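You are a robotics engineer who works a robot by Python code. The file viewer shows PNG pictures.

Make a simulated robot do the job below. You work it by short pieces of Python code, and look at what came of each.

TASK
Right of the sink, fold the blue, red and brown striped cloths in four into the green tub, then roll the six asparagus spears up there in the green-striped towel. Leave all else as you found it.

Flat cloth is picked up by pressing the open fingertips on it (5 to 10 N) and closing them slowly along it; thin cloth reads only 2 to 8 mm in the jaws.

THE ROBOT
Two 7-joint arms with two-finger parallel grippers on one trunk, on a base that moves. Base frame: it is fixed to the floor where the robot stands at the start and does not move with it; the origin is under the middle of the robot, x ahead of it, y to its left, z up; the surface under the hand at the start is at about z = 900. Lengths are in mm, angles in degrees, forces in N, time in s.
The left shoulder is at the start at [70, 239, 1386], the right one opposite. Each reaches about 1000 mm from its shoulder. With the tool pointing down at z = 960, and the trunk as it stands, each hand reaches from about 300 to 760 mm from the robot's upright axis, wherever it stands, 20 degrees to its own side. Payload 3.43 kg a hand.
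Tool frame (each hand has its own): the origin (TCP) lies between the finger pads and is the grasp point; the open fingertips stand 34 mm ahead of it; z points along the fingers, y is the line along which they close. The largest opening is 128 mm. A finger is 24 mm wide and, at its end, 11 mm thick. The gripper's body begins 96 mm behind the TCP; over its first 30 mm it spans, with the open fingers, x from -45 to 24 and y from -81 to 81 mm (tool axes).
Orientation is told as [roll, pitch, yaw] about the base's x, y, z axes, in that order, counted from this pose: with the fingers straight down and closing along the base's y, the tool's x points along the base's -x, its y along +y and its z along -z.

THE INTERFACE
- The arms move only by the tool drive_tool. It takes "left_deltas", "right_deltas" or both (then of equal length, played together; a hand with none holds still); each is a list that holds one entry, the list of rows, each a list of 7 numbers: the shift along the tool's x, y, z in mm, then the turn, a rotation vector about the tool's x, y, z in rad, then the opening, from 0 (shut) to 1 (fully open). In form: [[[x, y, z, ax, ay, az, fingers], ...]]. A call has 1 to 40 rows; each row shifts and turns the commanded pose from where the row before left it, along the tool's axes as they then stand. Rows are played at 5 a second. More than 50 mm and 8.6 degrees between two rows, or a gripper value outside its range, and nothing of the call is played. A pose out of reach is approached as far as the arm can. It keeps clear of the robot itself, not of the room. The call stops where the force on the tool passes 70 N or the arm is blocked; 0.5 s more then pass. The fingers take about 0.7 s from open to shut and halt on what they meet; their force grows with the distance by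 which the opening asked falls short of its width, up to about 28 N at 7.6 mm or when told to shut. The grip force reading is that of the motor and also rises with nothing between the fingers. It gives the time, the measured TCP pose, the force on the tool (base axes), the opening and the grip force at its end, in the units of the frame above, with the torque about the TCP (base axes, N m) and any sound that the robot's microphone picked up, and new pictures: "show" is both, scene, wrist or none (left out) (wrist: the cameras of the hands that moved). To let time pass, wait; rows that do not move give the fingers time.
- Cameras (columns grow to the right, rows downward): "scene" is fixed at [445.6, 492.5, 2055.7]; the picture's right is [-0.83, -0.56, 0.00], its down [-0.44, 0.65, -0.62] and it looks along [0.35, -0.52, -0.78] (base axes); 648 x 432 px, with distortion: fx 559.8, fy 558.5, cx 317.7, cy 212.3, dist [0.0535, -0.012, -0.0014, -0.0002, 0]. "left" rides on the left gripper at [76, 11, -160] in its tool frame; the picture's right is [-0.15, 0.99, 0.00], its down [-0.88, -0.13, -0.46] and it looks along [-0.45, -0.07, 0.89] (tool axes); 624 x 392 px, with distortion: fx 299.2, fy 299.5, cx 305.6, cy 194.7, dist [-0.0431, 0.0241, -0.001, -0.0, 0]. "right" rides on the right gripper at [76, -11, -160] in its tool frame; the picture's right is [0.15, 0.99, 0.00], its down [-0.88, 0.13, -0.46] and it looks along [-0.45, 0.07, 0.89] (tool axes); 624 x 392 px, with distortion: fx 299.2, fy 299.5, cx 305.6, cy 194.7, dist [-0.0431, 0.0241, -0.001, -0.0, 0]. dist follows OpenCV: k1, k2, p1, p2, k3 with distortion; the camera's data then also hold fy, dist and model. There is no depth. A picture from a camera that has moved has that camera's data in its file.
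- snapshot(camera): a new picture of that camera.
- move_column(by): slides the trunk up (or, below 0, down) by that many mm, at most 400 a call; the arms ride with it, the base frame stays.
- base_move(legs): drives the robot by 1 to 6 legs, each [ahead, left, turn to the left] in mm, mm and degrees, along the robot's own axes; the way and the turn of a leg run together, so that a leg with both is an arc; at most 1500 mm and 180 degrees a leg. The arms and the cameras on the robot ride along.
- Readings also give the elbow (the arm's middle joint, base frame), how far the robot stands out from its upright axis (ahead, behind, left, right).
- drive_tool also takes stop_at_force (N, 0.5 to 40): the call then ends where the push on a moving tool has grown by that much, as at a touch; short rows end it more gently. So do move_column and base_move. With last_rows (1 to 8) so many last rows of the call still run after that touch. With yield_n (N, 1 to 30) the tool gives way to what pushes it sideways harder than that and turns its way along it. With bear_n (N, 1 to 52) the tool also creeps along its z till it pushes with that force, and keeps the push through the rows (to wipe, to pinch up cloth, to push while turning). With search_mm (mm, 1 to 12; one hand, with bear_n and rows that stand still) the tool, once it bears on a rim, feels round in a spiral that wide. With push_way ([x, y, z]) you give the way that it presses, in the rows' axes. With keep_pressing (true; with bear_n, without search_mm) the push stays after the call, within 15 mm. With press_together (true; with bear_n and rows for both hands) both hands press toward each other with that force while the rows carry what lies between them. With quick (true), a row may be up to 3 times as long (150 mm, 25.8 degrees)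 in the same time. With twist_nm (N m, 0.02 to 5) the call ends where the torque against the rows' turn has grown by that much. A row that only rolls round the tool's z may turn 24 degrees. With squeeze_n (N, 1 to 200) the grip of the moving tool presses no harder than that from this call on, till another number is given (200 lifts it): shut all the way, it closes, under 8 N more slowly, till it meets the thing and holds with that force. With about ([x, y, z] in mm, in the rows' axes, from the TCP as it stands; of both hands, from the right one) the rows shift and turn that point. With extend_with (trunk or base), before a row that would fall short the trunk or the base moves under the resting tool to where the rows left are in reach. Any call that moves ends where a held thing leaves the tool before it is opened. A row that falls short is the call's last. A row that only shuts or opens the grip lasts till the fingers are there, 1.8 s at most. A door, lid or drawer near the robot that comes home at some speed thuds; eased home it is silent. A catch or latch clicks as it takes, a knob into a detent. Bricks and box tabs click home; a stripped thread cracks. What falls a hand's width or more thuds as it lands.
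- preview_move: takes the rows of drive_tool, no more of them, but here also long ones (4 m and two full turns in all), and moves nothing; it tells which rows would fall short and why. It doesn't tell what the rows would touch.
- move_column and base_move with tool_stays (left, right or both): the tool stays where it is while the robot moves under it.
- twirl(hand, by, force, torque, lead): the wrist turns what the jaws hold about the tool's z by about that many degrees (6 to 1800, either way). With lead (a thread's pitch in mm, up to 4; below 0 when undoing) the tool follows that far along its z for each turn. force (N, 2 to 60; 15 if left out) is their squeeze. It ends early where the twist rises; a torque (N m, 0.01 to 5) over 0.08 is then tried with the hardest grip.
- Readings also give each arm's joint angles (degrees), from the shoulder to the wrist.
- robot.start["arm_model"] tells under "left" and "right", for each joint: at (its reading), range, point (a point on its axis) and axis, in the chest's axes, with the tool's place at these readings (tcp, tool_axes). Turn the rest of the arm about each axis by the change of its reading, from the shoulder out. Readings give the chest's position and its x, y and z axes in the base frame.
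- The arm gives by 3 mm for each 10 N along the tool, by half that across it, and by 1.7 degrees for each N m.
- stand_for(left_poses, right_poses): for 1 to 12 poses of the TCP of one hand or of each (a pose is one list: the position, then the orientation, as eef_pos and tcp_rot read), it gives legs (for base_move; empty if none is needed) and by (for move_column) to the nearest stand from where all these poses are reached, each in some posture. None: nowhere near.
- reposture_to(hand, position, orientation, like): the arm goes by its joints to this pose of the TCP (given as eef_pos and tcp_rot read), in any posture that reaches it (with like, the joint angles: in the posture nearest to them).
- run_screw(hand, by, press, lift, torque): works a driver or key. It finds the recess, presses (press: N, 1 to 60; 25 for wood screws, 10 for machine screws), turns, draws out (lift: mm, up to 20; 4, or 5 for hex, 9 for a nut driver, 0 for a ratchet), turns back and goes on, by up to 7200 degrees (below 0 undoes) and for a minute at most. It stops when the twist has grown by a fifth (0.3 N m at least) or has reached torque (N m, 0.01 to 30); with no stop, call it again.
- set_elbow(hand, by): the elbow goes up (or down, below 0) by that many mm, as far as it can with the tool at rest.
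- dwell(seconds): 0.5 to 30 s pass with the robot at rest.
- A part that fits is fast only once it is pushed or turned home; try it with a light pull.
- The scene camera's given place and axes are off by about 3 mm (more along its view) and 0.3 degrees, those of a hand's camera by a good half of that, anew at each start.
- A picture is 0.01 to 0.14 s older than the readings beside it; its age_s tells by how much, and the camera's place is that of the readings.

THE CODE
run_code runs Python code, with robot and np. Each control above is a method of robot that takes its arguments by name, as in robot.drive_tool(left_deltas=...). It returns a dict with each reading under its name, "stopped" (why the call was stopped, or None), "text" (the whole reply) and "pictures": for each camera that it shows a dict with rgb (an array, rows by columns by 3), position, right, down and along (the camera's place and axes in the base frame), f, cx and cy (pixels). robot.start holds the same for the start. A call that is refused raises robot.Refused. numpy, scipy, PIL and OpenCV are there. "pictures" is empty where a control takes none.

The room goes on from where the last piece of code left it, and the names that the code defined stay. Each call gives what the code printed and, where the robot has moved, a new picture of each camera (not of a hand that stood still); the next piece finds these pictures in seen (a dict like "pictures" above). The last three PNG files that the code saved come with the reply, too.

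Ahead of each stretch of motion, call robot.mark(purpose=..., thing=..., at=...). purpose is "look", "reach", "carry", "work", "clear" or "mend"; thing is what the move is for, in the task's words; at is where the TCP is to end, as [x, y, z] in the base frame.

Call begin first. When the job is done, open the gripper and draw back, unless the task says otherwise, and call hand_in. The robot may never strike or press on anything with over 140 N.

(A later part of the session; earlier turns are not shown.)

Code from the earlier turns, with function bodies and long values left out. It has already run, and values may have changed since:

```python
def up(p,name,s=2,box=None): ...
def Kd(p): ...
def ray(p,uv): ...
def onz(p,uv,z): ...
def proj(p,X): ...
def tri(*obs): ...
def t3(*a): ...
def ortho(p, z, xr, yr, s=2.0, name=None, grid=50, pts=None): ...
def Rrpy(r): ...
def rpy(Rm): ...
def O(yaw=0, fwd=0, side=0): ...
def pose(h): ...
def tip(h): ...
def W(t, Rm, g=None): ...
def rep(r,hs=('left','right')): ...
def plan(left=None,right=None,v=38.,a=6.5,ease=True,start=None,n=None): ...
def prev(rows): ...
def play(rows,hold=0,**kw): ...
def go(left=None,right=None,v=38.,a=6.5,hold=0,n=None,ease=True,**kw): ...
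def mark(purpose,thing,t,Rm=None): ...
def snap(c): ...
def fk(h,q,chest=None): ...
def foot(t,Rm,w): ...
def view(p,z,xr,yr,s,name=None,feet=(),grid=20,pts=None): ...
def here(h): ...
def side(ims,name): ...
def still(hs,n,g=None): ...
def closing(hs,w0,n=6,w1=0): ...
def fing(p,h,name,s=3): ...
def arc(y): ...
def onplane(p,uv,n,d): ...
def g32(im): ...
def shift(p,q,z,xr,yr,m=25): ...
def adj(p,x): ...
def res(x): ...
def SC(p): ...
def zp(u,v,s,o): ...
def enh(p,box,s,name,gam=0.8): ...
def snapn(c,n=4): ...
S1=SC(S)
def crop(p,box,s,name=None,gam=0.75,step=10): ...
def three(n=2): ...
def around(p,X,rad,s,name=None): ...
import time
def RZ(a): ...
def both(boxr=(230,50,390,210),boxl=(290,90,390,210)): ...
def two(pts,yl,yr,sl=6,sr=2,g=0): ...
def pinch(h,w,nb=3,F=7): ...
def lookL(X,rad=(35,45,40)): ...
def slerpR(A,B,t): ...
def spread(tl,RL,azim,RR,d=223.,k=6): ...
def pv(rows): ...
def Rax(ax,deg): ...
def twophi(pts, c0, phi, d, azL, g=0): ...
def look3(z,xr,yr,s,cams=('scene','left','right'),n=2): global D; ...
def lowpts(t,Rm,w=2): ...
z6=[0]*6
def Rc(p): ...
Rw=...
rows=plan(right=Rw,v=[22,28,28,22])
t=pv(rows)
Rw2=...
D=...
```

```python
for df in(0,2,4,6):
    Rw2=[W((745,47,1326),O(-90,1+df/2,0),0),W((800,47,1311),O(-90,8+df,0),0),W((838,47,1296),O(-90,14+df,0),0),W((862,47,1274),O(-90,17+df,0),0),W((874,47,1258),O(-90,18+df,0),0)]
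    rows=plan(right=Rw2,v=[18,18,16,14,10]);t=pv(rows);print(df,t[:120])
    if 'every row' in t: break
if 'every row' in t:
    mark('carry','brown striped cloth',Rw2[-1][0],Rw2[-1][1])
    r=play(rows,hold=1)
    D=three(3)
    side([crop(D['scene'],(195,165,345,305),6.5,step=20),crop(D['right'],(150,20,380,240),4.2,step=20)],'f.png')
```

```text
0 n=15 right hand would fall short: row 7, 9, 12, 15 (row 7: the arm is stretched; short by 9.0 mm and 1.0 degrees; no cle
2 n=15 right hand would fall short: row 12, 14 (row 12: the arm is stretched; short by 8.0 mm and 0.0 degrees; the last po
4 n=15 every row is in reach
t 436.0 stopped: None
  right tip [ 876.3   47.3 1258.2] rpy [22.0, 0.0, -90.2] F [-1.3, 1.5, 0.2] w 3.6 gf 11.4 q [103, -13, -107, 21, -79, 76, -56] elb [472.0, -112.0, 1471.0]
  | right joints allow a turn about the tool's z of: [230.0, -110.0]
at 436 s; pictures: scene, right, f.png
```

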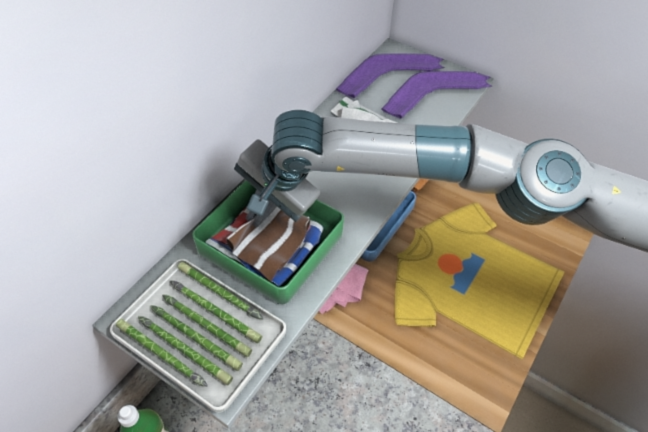

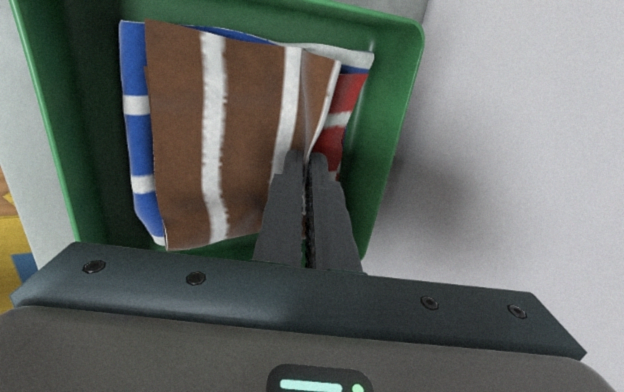

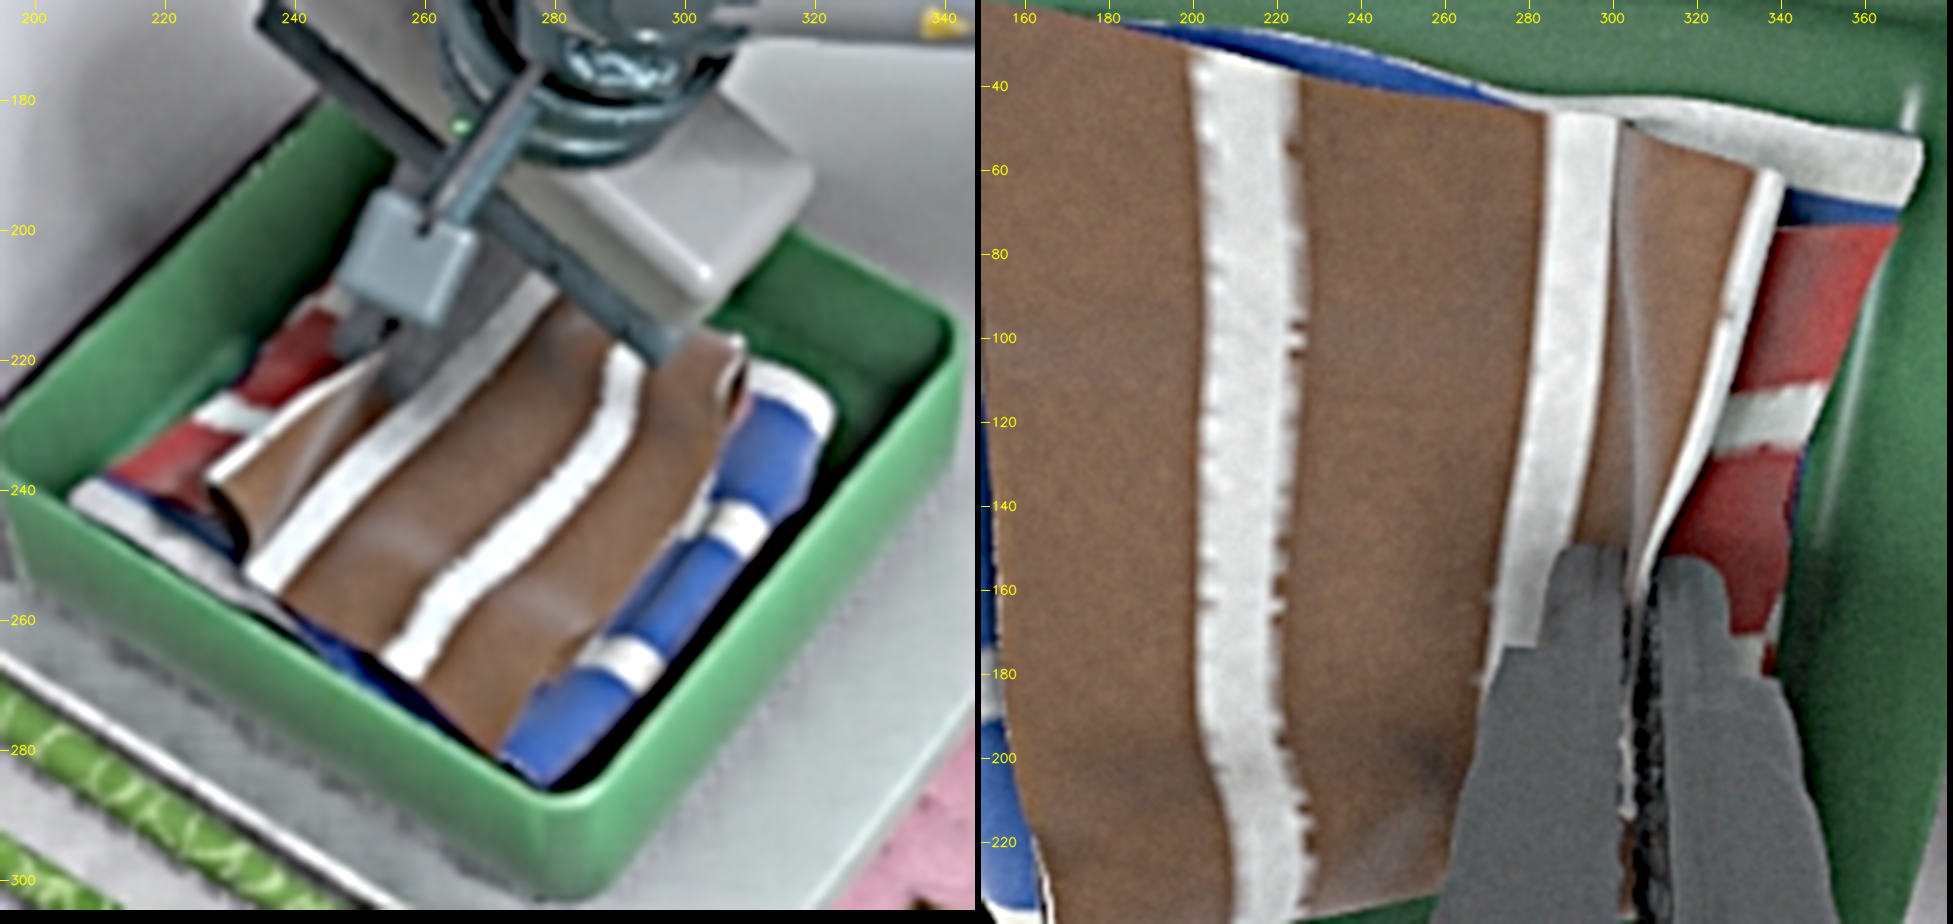

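```python
Rw0=[W((884,47,1257),O(-90,24,0),0)]
Rw1=[W((889,47,1258),O(-90,25,0),18)]
Rw2=[W((905,47,1260),O(-90,29,0),18),W((900,45,1300),O(-90,32,0),18),W((865,-30,1335),O(-70,30,0),40),W((860,-170,1330),O(-25,25,0),80),W((872,-268,1300),O(0,22,0),90)]
ra=plan(right=Rw0+Rw1,n=4,ease=False)
rb=plan(right=Rw2,v=[8,20,36,38,34],a=7.5,start={'right':Rw1[0]})
rows={'right':ra['right']+rb['right']}
t=pv(rows);print(t[:200])
if 'every row' in t:
    mark('clear','brown striped cloth',Rw2[1][0],Rw2[1][1])
    r=play({'right':rows['right']},hold=1,squeeze_n=200)
    D=three(3)
    side([crop(D['scene'],(195,165,345,305),6,step=20),crop(D['right'],(190,0,430,240),4,step=20)],'g.png')
```

```text
n=23 every row is in reach
t 441.4 stopped: None
  right tip [ 869.3 -269.2 1300.1] rpy [-0.1, -21.9, -0.2] F [-0.9, 1.3, -0.3] w 89.4 gf 0.1 q [110, 25, -108, 54, -80, 74, -152] elb [449.0, -393.0, 1520.0]
  | right joints allow a turn about the tool's z of: [330.0, -20.0]
at 441 s; pictures: scene, right, g.png
```

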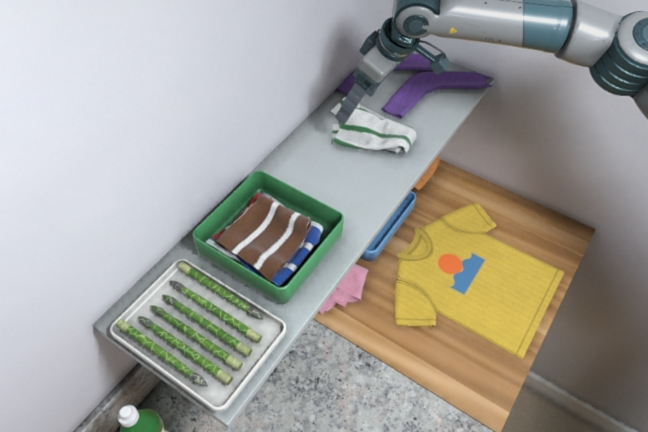

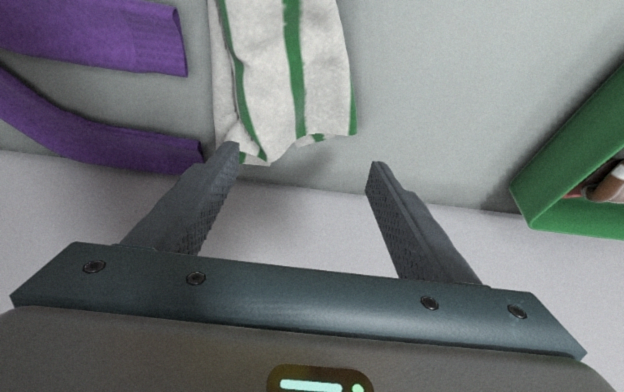

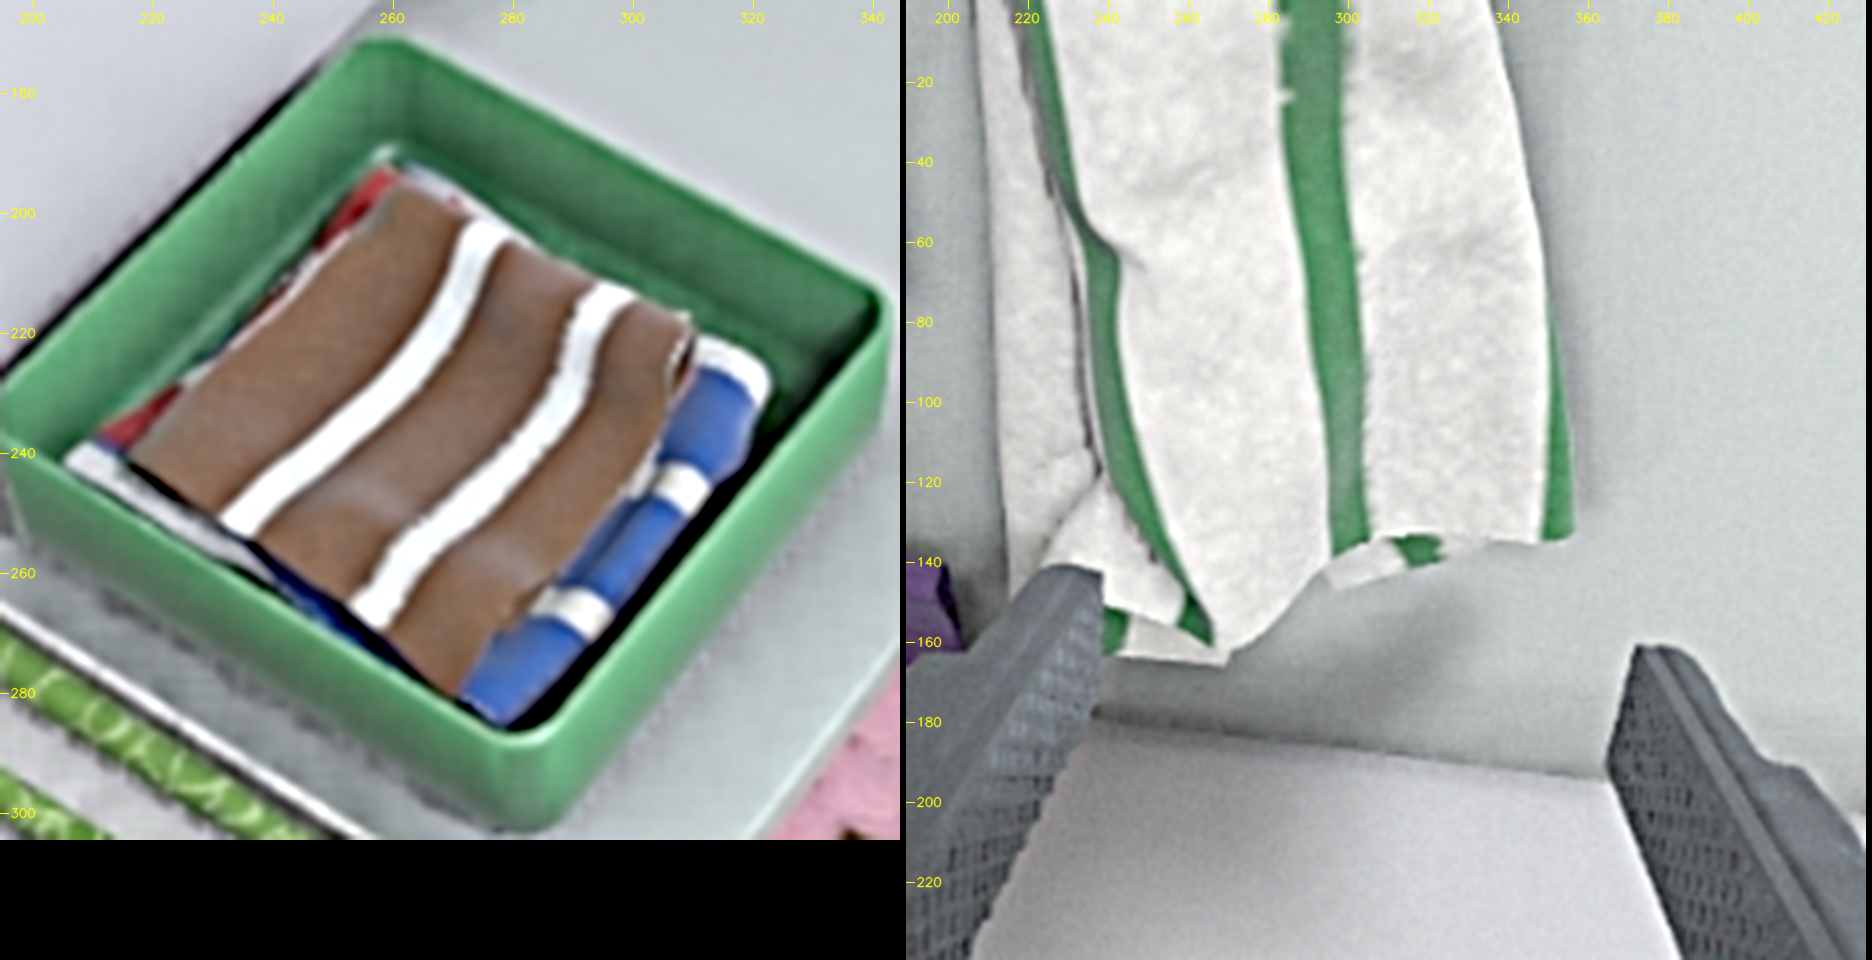

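```python
D=three(6)
side([view(D['right'],1228,(730,980),(-400,-200),3.8),view(S1,1228,(730,980),(-400,-200),3.8)],'a.png')
side([crop(S1,(322,88,428,162),9,step=10,gam=1.3),crop(D['right'],(205,80,375,180),6,step=10,gam=1.5)],'b.png')
```

```text
at 441 s; pictures: a.png, b.png
```

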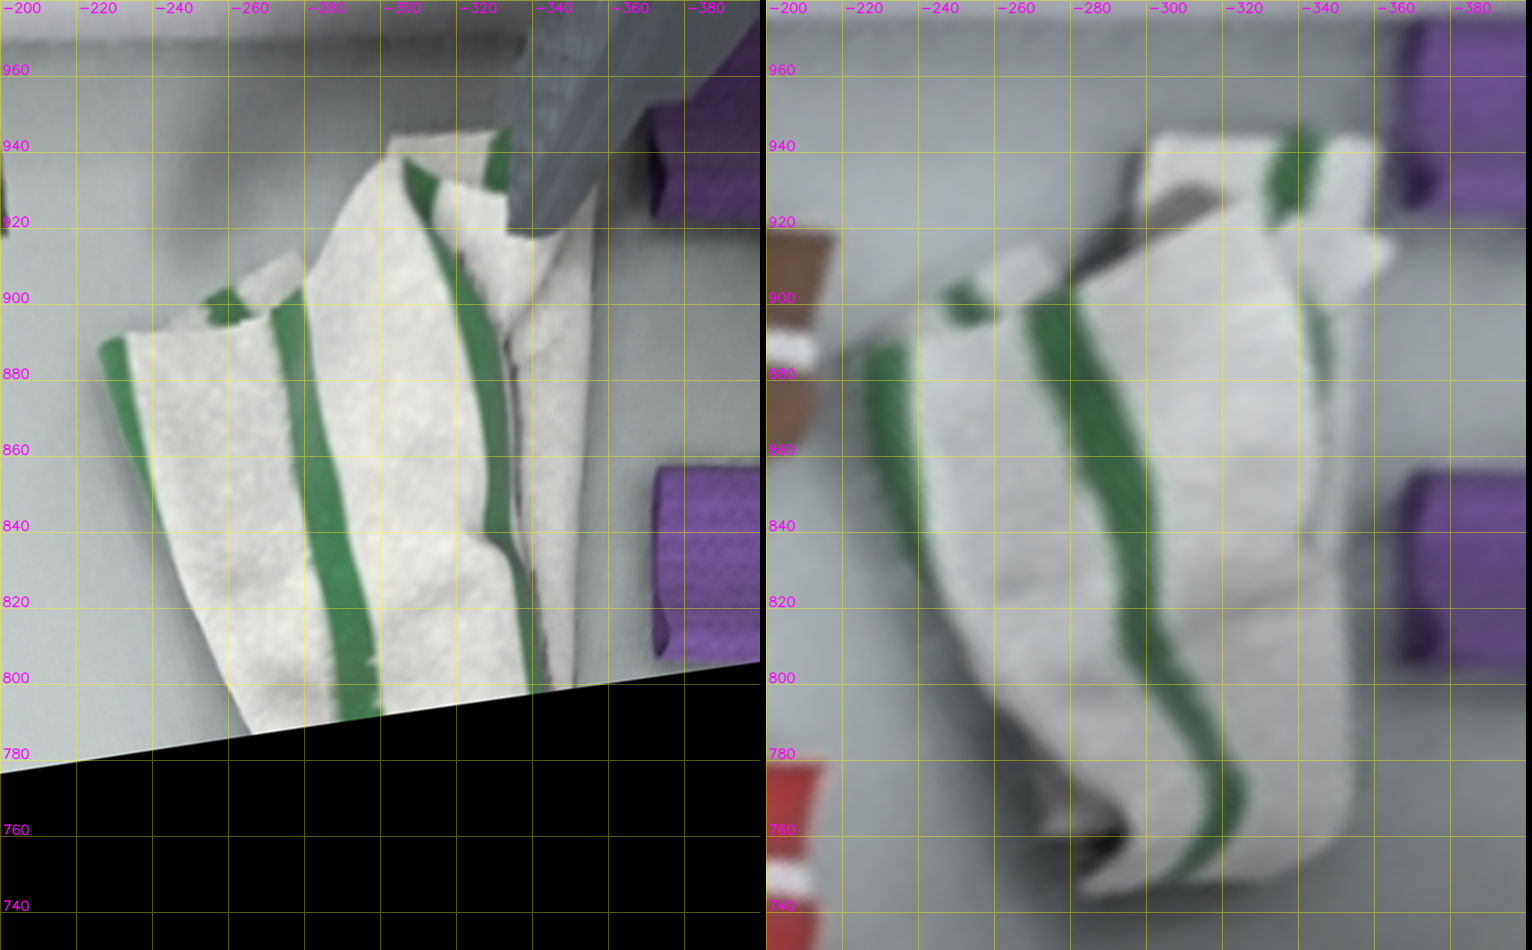

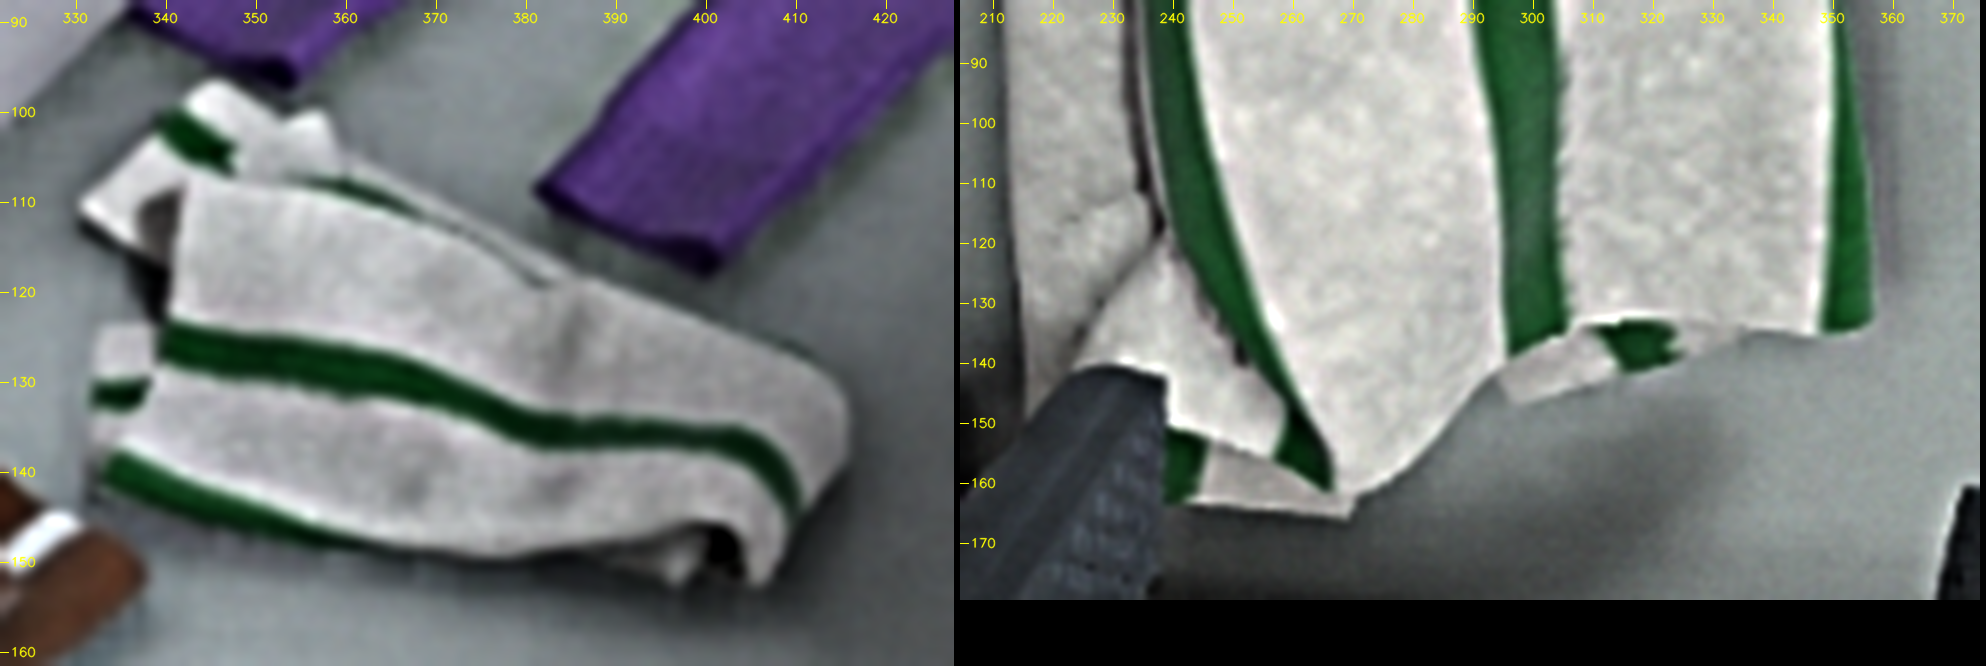

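```python
for fw in(22,25,28,31):
    print(fw,pv(plan(right=[W((890,-300,1300),O(-90,25,0),50),W((925,-334,1280),O(-180,fw+2,0),34),W((944,-335,1224),O(-180,fw,0),34)],a=8))[:130])
```

```text
22 n=33 right hand would fall short: row 32, 33 (row 32: the arm is stretched; short by 25.0 mm and 1.0 degrees; no clear posture rea
25 n=33 every row is in reach
28 n=33 every row is in reach
31 n=33 every row is in reach
at 441 s; pictures: scene
```

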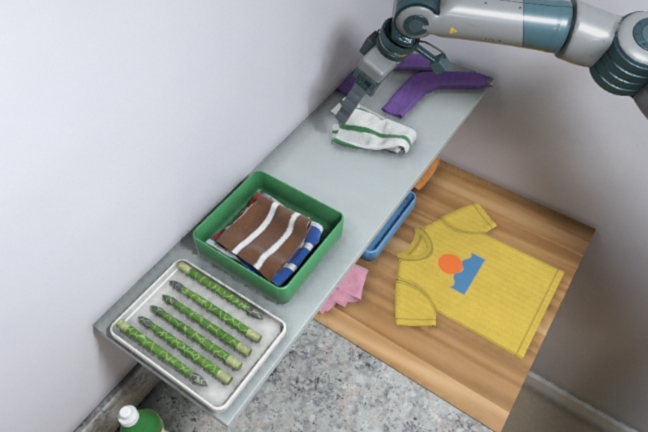

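```python
Rt=O(-180,26,0)
mark('reach','green-striped towel',(922,-334,1282),Rt)
Rw=[W((880,-285,1300),O(-45,23,0),70),W((892,-302,1298),O(-90,25,0),55),W((906,-320,1292),O(-135,26,0),42),W((922,-334,1282),Rt,34)]
r=go(right=Rw,a=8.2,hold=1)
D=three(4)
side([view(D['right'],1226,(850,980),(-400,-260),6.5),crop(D['right'],(220,60,400,220),5.3,step=10,gam=1.3)],'c.png')
```

```text
t 446.8 stopped: None
  right tip [ 922.9 -333.5 1282. ] rpy [-0.1, 26.1, -179.8] F [-1.1, 1.4, -0.2] w 34.1 gf 0.2 q [107, 22, -113, 37, -74, 68, 13] elb [464.0, -375.0, 1496.0]
  | right joints allow a turn about the tool's z of: [160.0, -180.0]
at 447 s; pictures: scene, right, c.png
```

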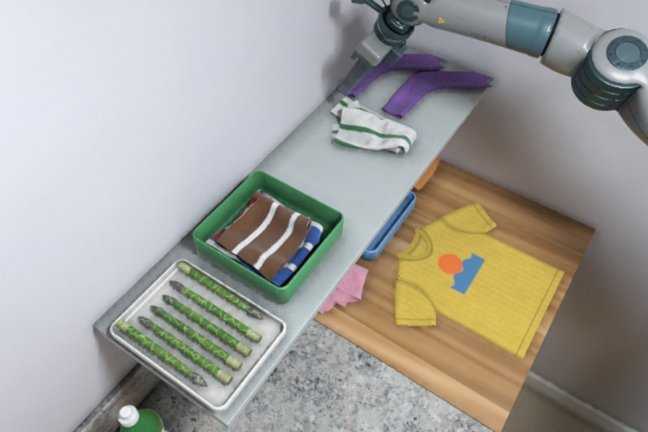

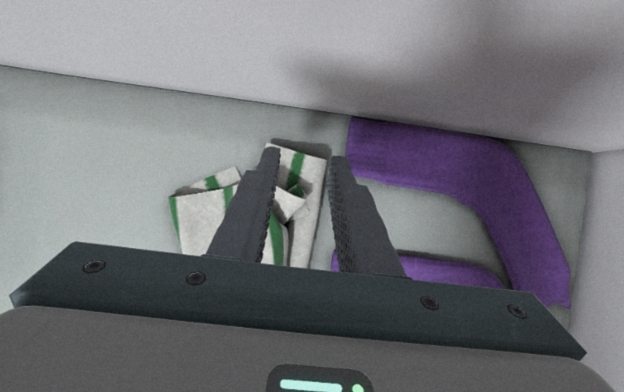

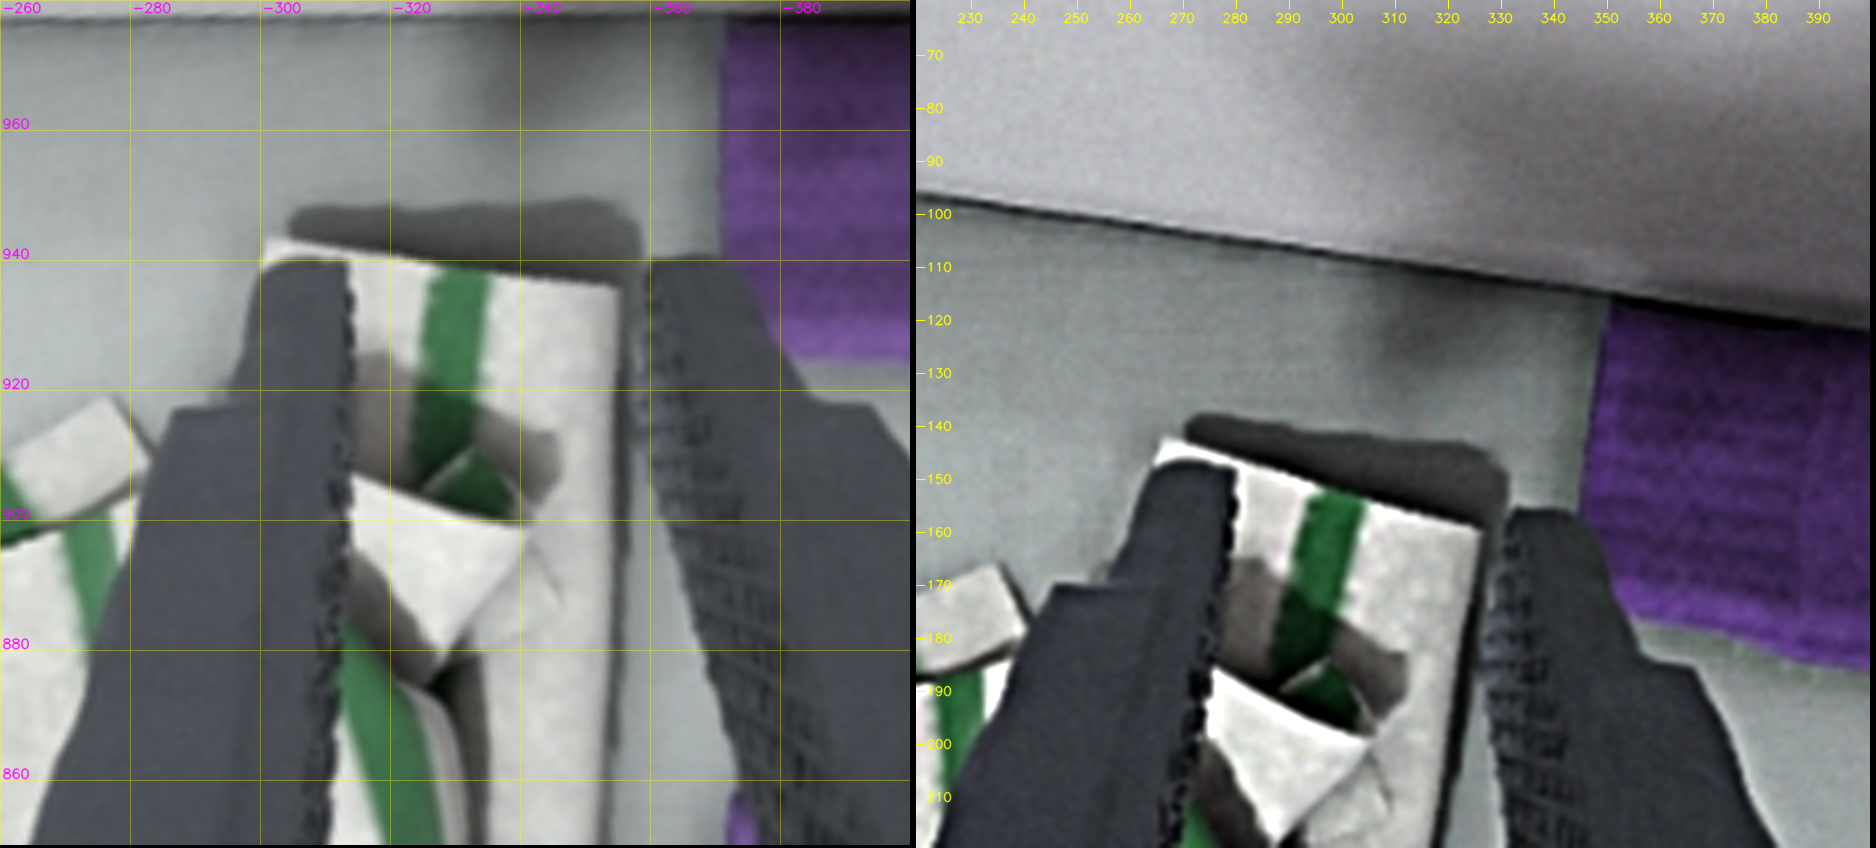

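```python
D=three(6)
for n_,a_,b_ in(('right',(326.5,159.5),(345,96.5)),('left',(266,142.3),(330.3,110.5)),('stripe',(299,153),(340,100.5)),('T3',(305,198.5),(356.5,99.8)),('T1',(235.5,166.5),(332.5,123.5))):
    print(n_,tri((D['right'],a_),(S1,b_)))
side([crop(D['scene'],(322,85,372,135),16,step=10,gam=1.5),crop(D['right'],(255,130,340,225),9,step=10,gam=1.5)],'d.png')
```

```text
right (array([ 936.6, -353.3, 1235. ]), [2.0, 2.0])
left (array([ 942.9, -301. , 1229.2]), [0.2, 0.2])
stripe (array([ 936.7, -330. , 1240. ]), [0.5, 0.5])
T3 (array([ 900.4, -339. , 1253.3]), [0.6, 0.6])
T1 (array([ 919.7, -276.3, 1221.7]), [0.9, 0.9])
at 447 s; pictures: d.png
```

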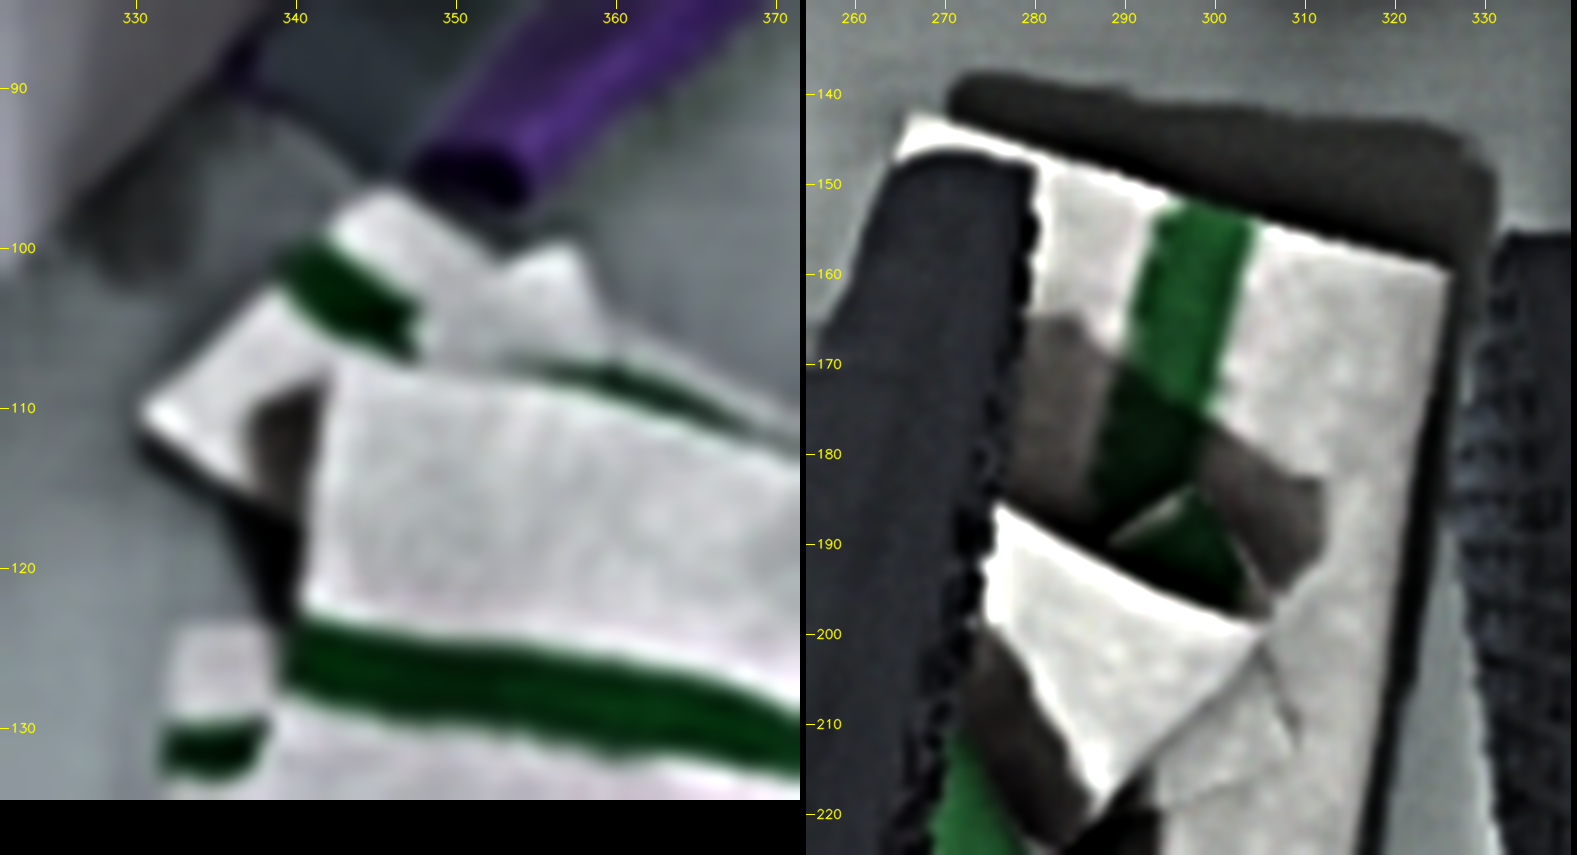

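```python
Rt=RZ(-6)@O(-180,26,-3)
mark('reach','green-striped towel',(938,-326,1226),Rt)
rows=plan(right=[W((928,-327,1256),Rt,30),W((934.5,-326,1232),Rt,30)],v=[18,10]);print(pv(rows))
r=play(rows)
r=play({'right':[z6+[30/128]]*4+[z6+[18/128],z6+[0.0]]},bear_n=7)
D=three(2)
side([crop(D['scene'],(315,75,385,145),12,step=10,gam=1.3),crop(D['right'],(230,90,400,230),6,step=10,gam=1.3)],'e.png')
```

```text
n=6 every row is in reach
t 449.0 stopped: None
  right tip [ 934.9 -326.4 1231.8] rpy [3.3, 25.9, 175.4] F [-1.0, 1.4, 0.1] w 30.2 gf 0.0 q [103, 18, -116, 34, -77, 65, 21] elb [478.0, -348.0, 1471.0]
  | right joints allow a turn about the tool's z of: [150.0, -190.0]
t 455.6 stopped: None
  right tip [ 939.2 -326.9 1224.7] rpy [3.3, 26.1, 175.5] F [-1.5, 2.0, 6.6] w 7.5 gf 3.5 q [102, 18, -115, 31, -77, 65, 19] elb [481.0, -340.0, 1462.0]
  | left_mean force: [0.8, 0.05, -0.95]
  | right_mean force: [-1.26, 1.83, 5.84]
  | right joints allow a turn about the tool's z of: [150.0, -190.0]
at 456 s; pictures: scene, right, e.png
```

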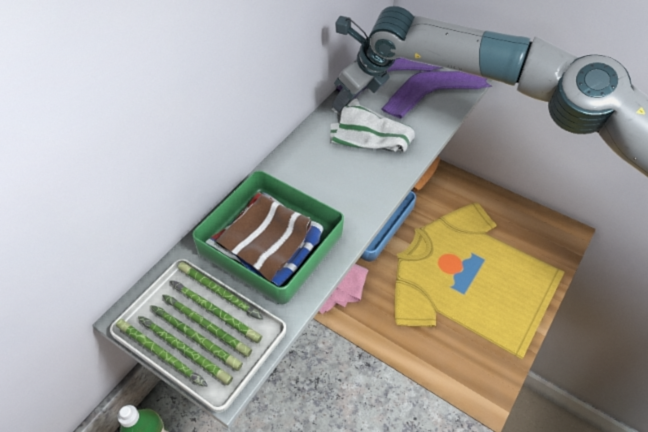

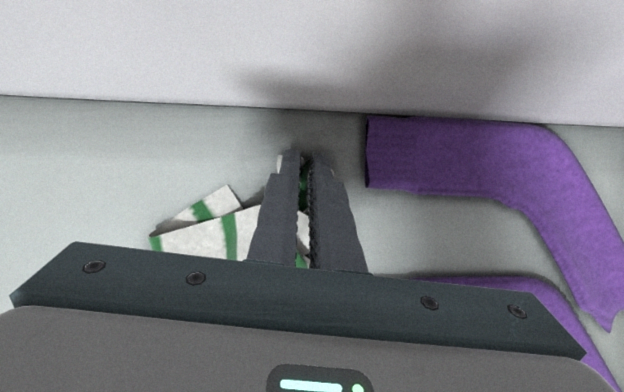

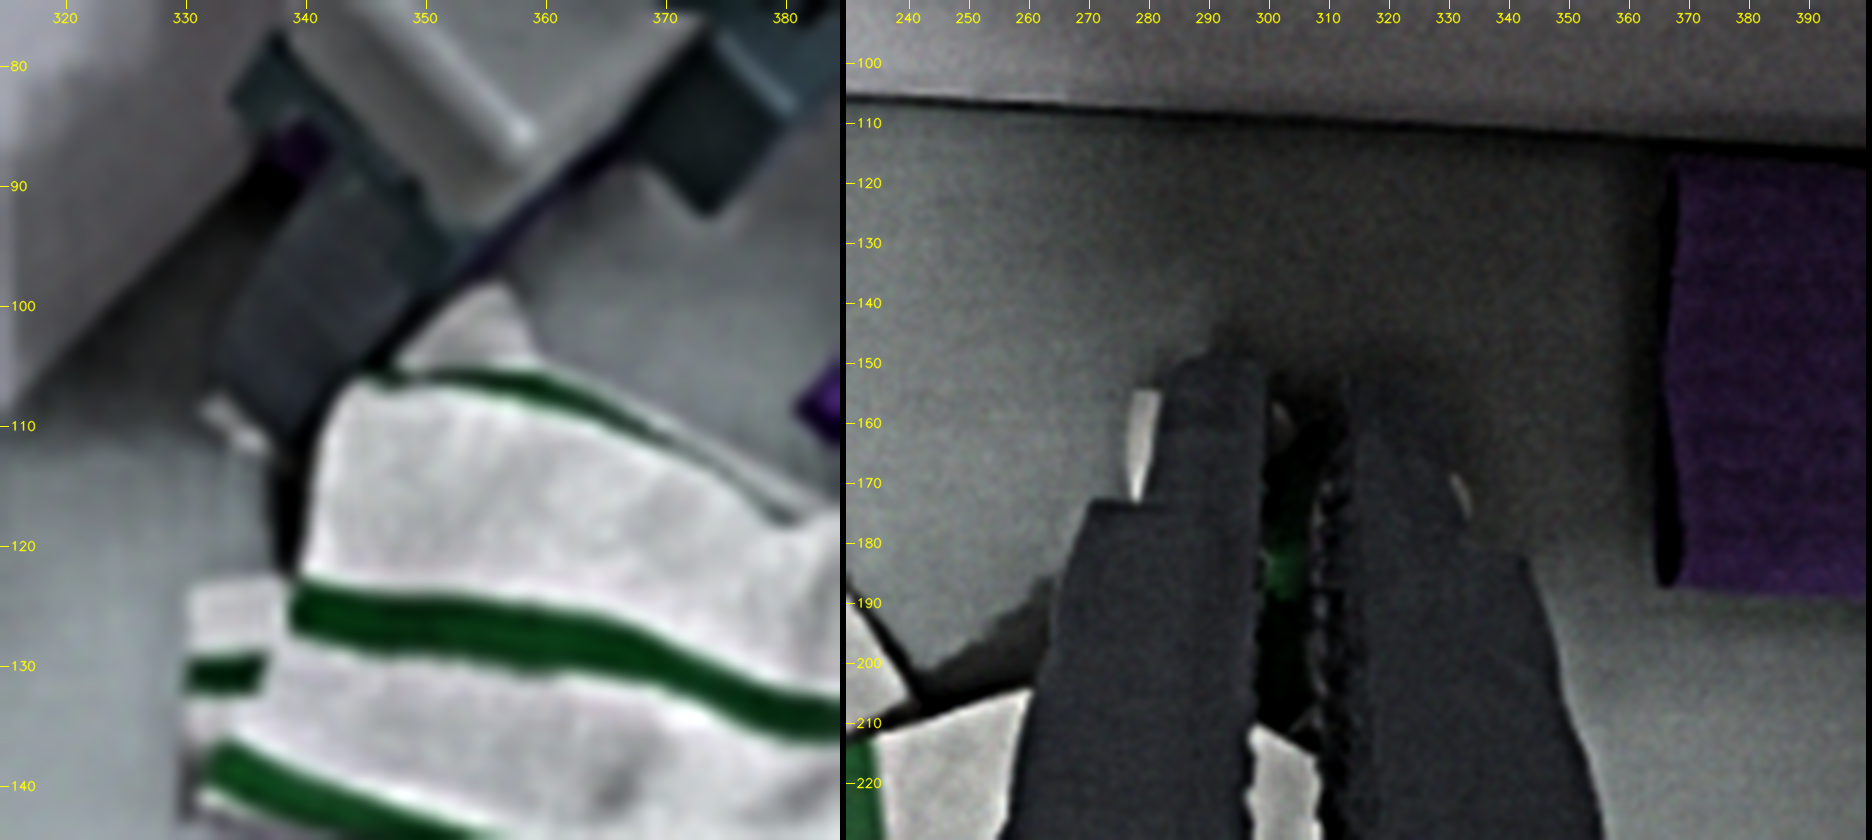

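```python
r=play({'right':[z6+[11.5/128],z6+[0.0]]},squeeze_n=200)
```

```text
t 462.1 stopped: None
  right tip [ 939.2 -326.8 1225.7] rpy [3.1, 26.1, 175.5] F [-0.7, 2.0, 0.6] w 3.4 gf 8.9 q [102, 18, -115, 32, -77, 65, 20] elb [480.0, -343.0, 1464.0]
  | left_mean force: [0.96, 0.11, -1.06]
  | right_mean force: [-0.84, 1.87, 0.51]
  | right joints allow a turn about the tool's z of: [150.0, -190.0]
at 462 s; pictures: scene, right
```

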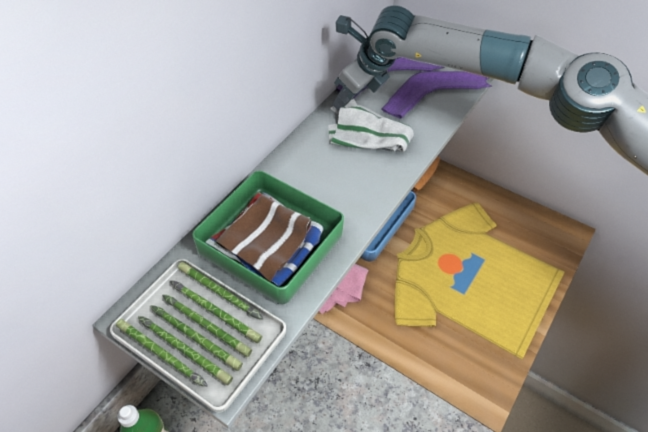

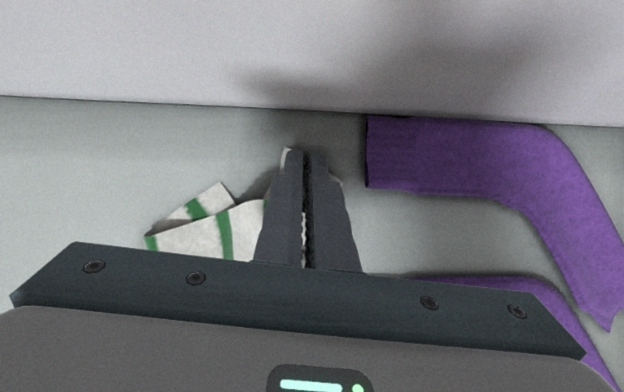

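```python
Rw=[W((932,-315,1250),Rt,0),W((895,-262,1330),O(-170,28,0),0),W((815,-200,1430),O(-145,32,3),0),W((700,-135,1490),O(-120,25,12),0),W((590,-20,1470),O(-100,12,22),0),W((530,70,1420),O(-90,0,28),0)]
Lw=[W((460,350,1092),O(-90,8,-21),24),W((462,350,1105),O(-90,7,-28),24),W((475,350,1130),O(-90,5,-40),24),W((495,340,1160),O(-90,3,-54),24),W((510,320,1185),O(-90,1,-65),24),W((520,290,1200),O(-90,0,-70),24)]
rows=plan(Lw,Rw,v=[12,26,34,34,32,26]);t=pv(rows);print(t)
if 'every row' in t:
    mark('carry','green-striped towel',Rw[-1][0],Rw[-1][1])
    r=play(rows,hold=4)
    time.sleep(3)
    D=three(1)
    side([crop(D['scene'],(330,230,500,432),4.5,step=20),crop(D['left'],(180,0,440,280),3.3,step=20)],'f.png')
```

```text
n=26 every row is in reach
t 468.3 stopped: None
  left tip [ 520.2  289.9 1199.8] rpy [-0.3, -69.7, -90.0] F [3.0, -0.5, -3.4] w 23.9 gf 0.0 q [78, 76, -90, 100, 158, -64, -92] elb [202.0, 647.0, 1361.0]
  right tip [ 531.3   71.2 1414.6] rpy [-0.2, 27.9, -90.2] F [0.4, -1.7, -0.5] w 3.1 gf 8.3 q [121, 23, -91, 97, -53, 70, -15] elb [419.0, -374.0, 1600.0]
  | left_mean force: [2.99, -0.54, -3.27]
  | right_mean force: [0.38, -1.33, -0.34]
  | left joints allow a turn about the tool's z of: [80.0, -270.0]
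  | right joints allow a turn about the tool's z of: [240.0, -170.0]
at 472 s; pictures: scene, right, left, f.png
```

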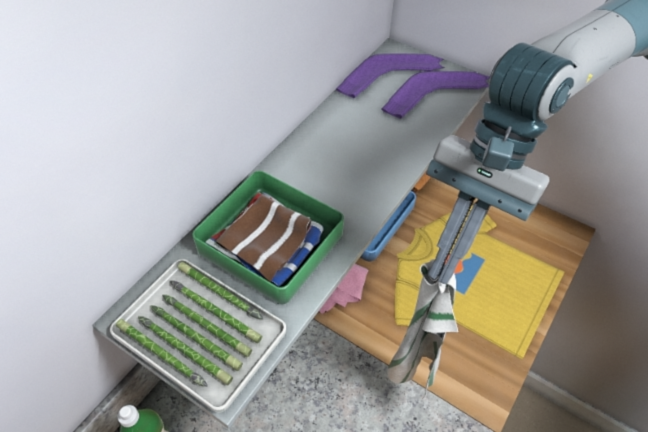

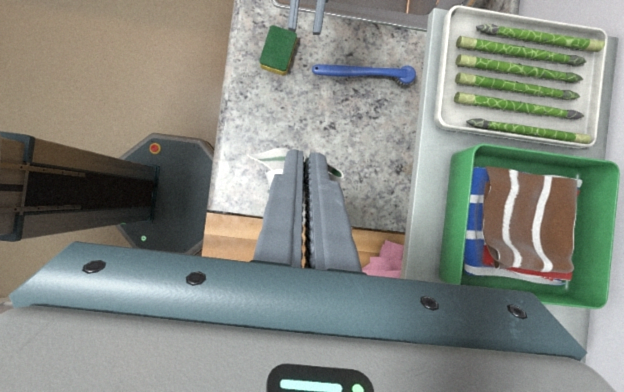

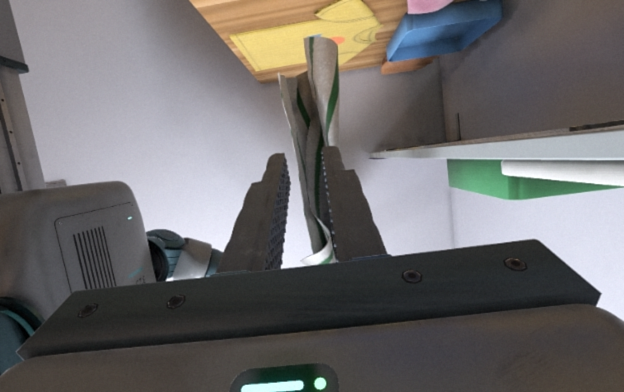

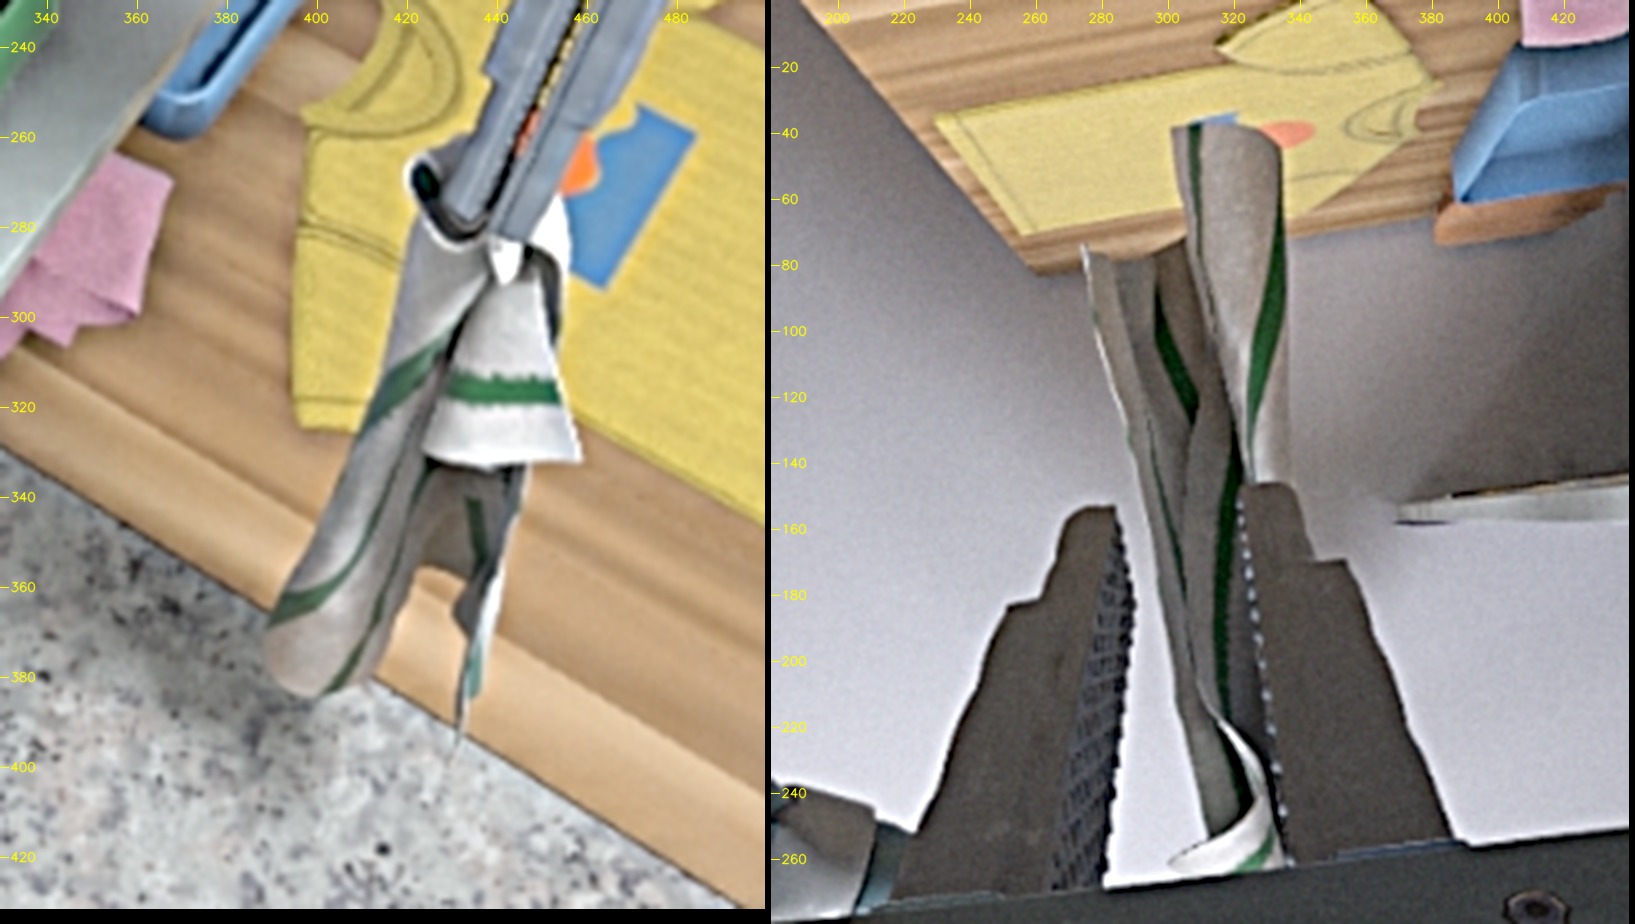

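```python
D=three(3)
side([crop(D['scene'],(410,250,470,345),10,step=10,gam=1.4),crop(D['right'],(235,125,355,205),9,step=10,gam=1.3)],'g.png')
print('F',tri((D['scene'],(458.5,332)),(D['right'],(249,156)),(D['left'],(300,261))))
print('low1',tri((D['scene'],(431,396)),(D['left'],(274,74))))
print('low2',tri((D['scene'],(410,380)),(D['left'],(301.5,38))))
```

```text
F (array([ 479.2,   82.3, 1336.5]), [3.7, 2.2, 2.2])
low1 (array([ 478.3,   74. , 1072.5]), [2.9, 2.9])
low2 (array([ 524.3,   48.4, 1021.9]), [0.6, 0.6])
at 473 s; pictures: g.png
```

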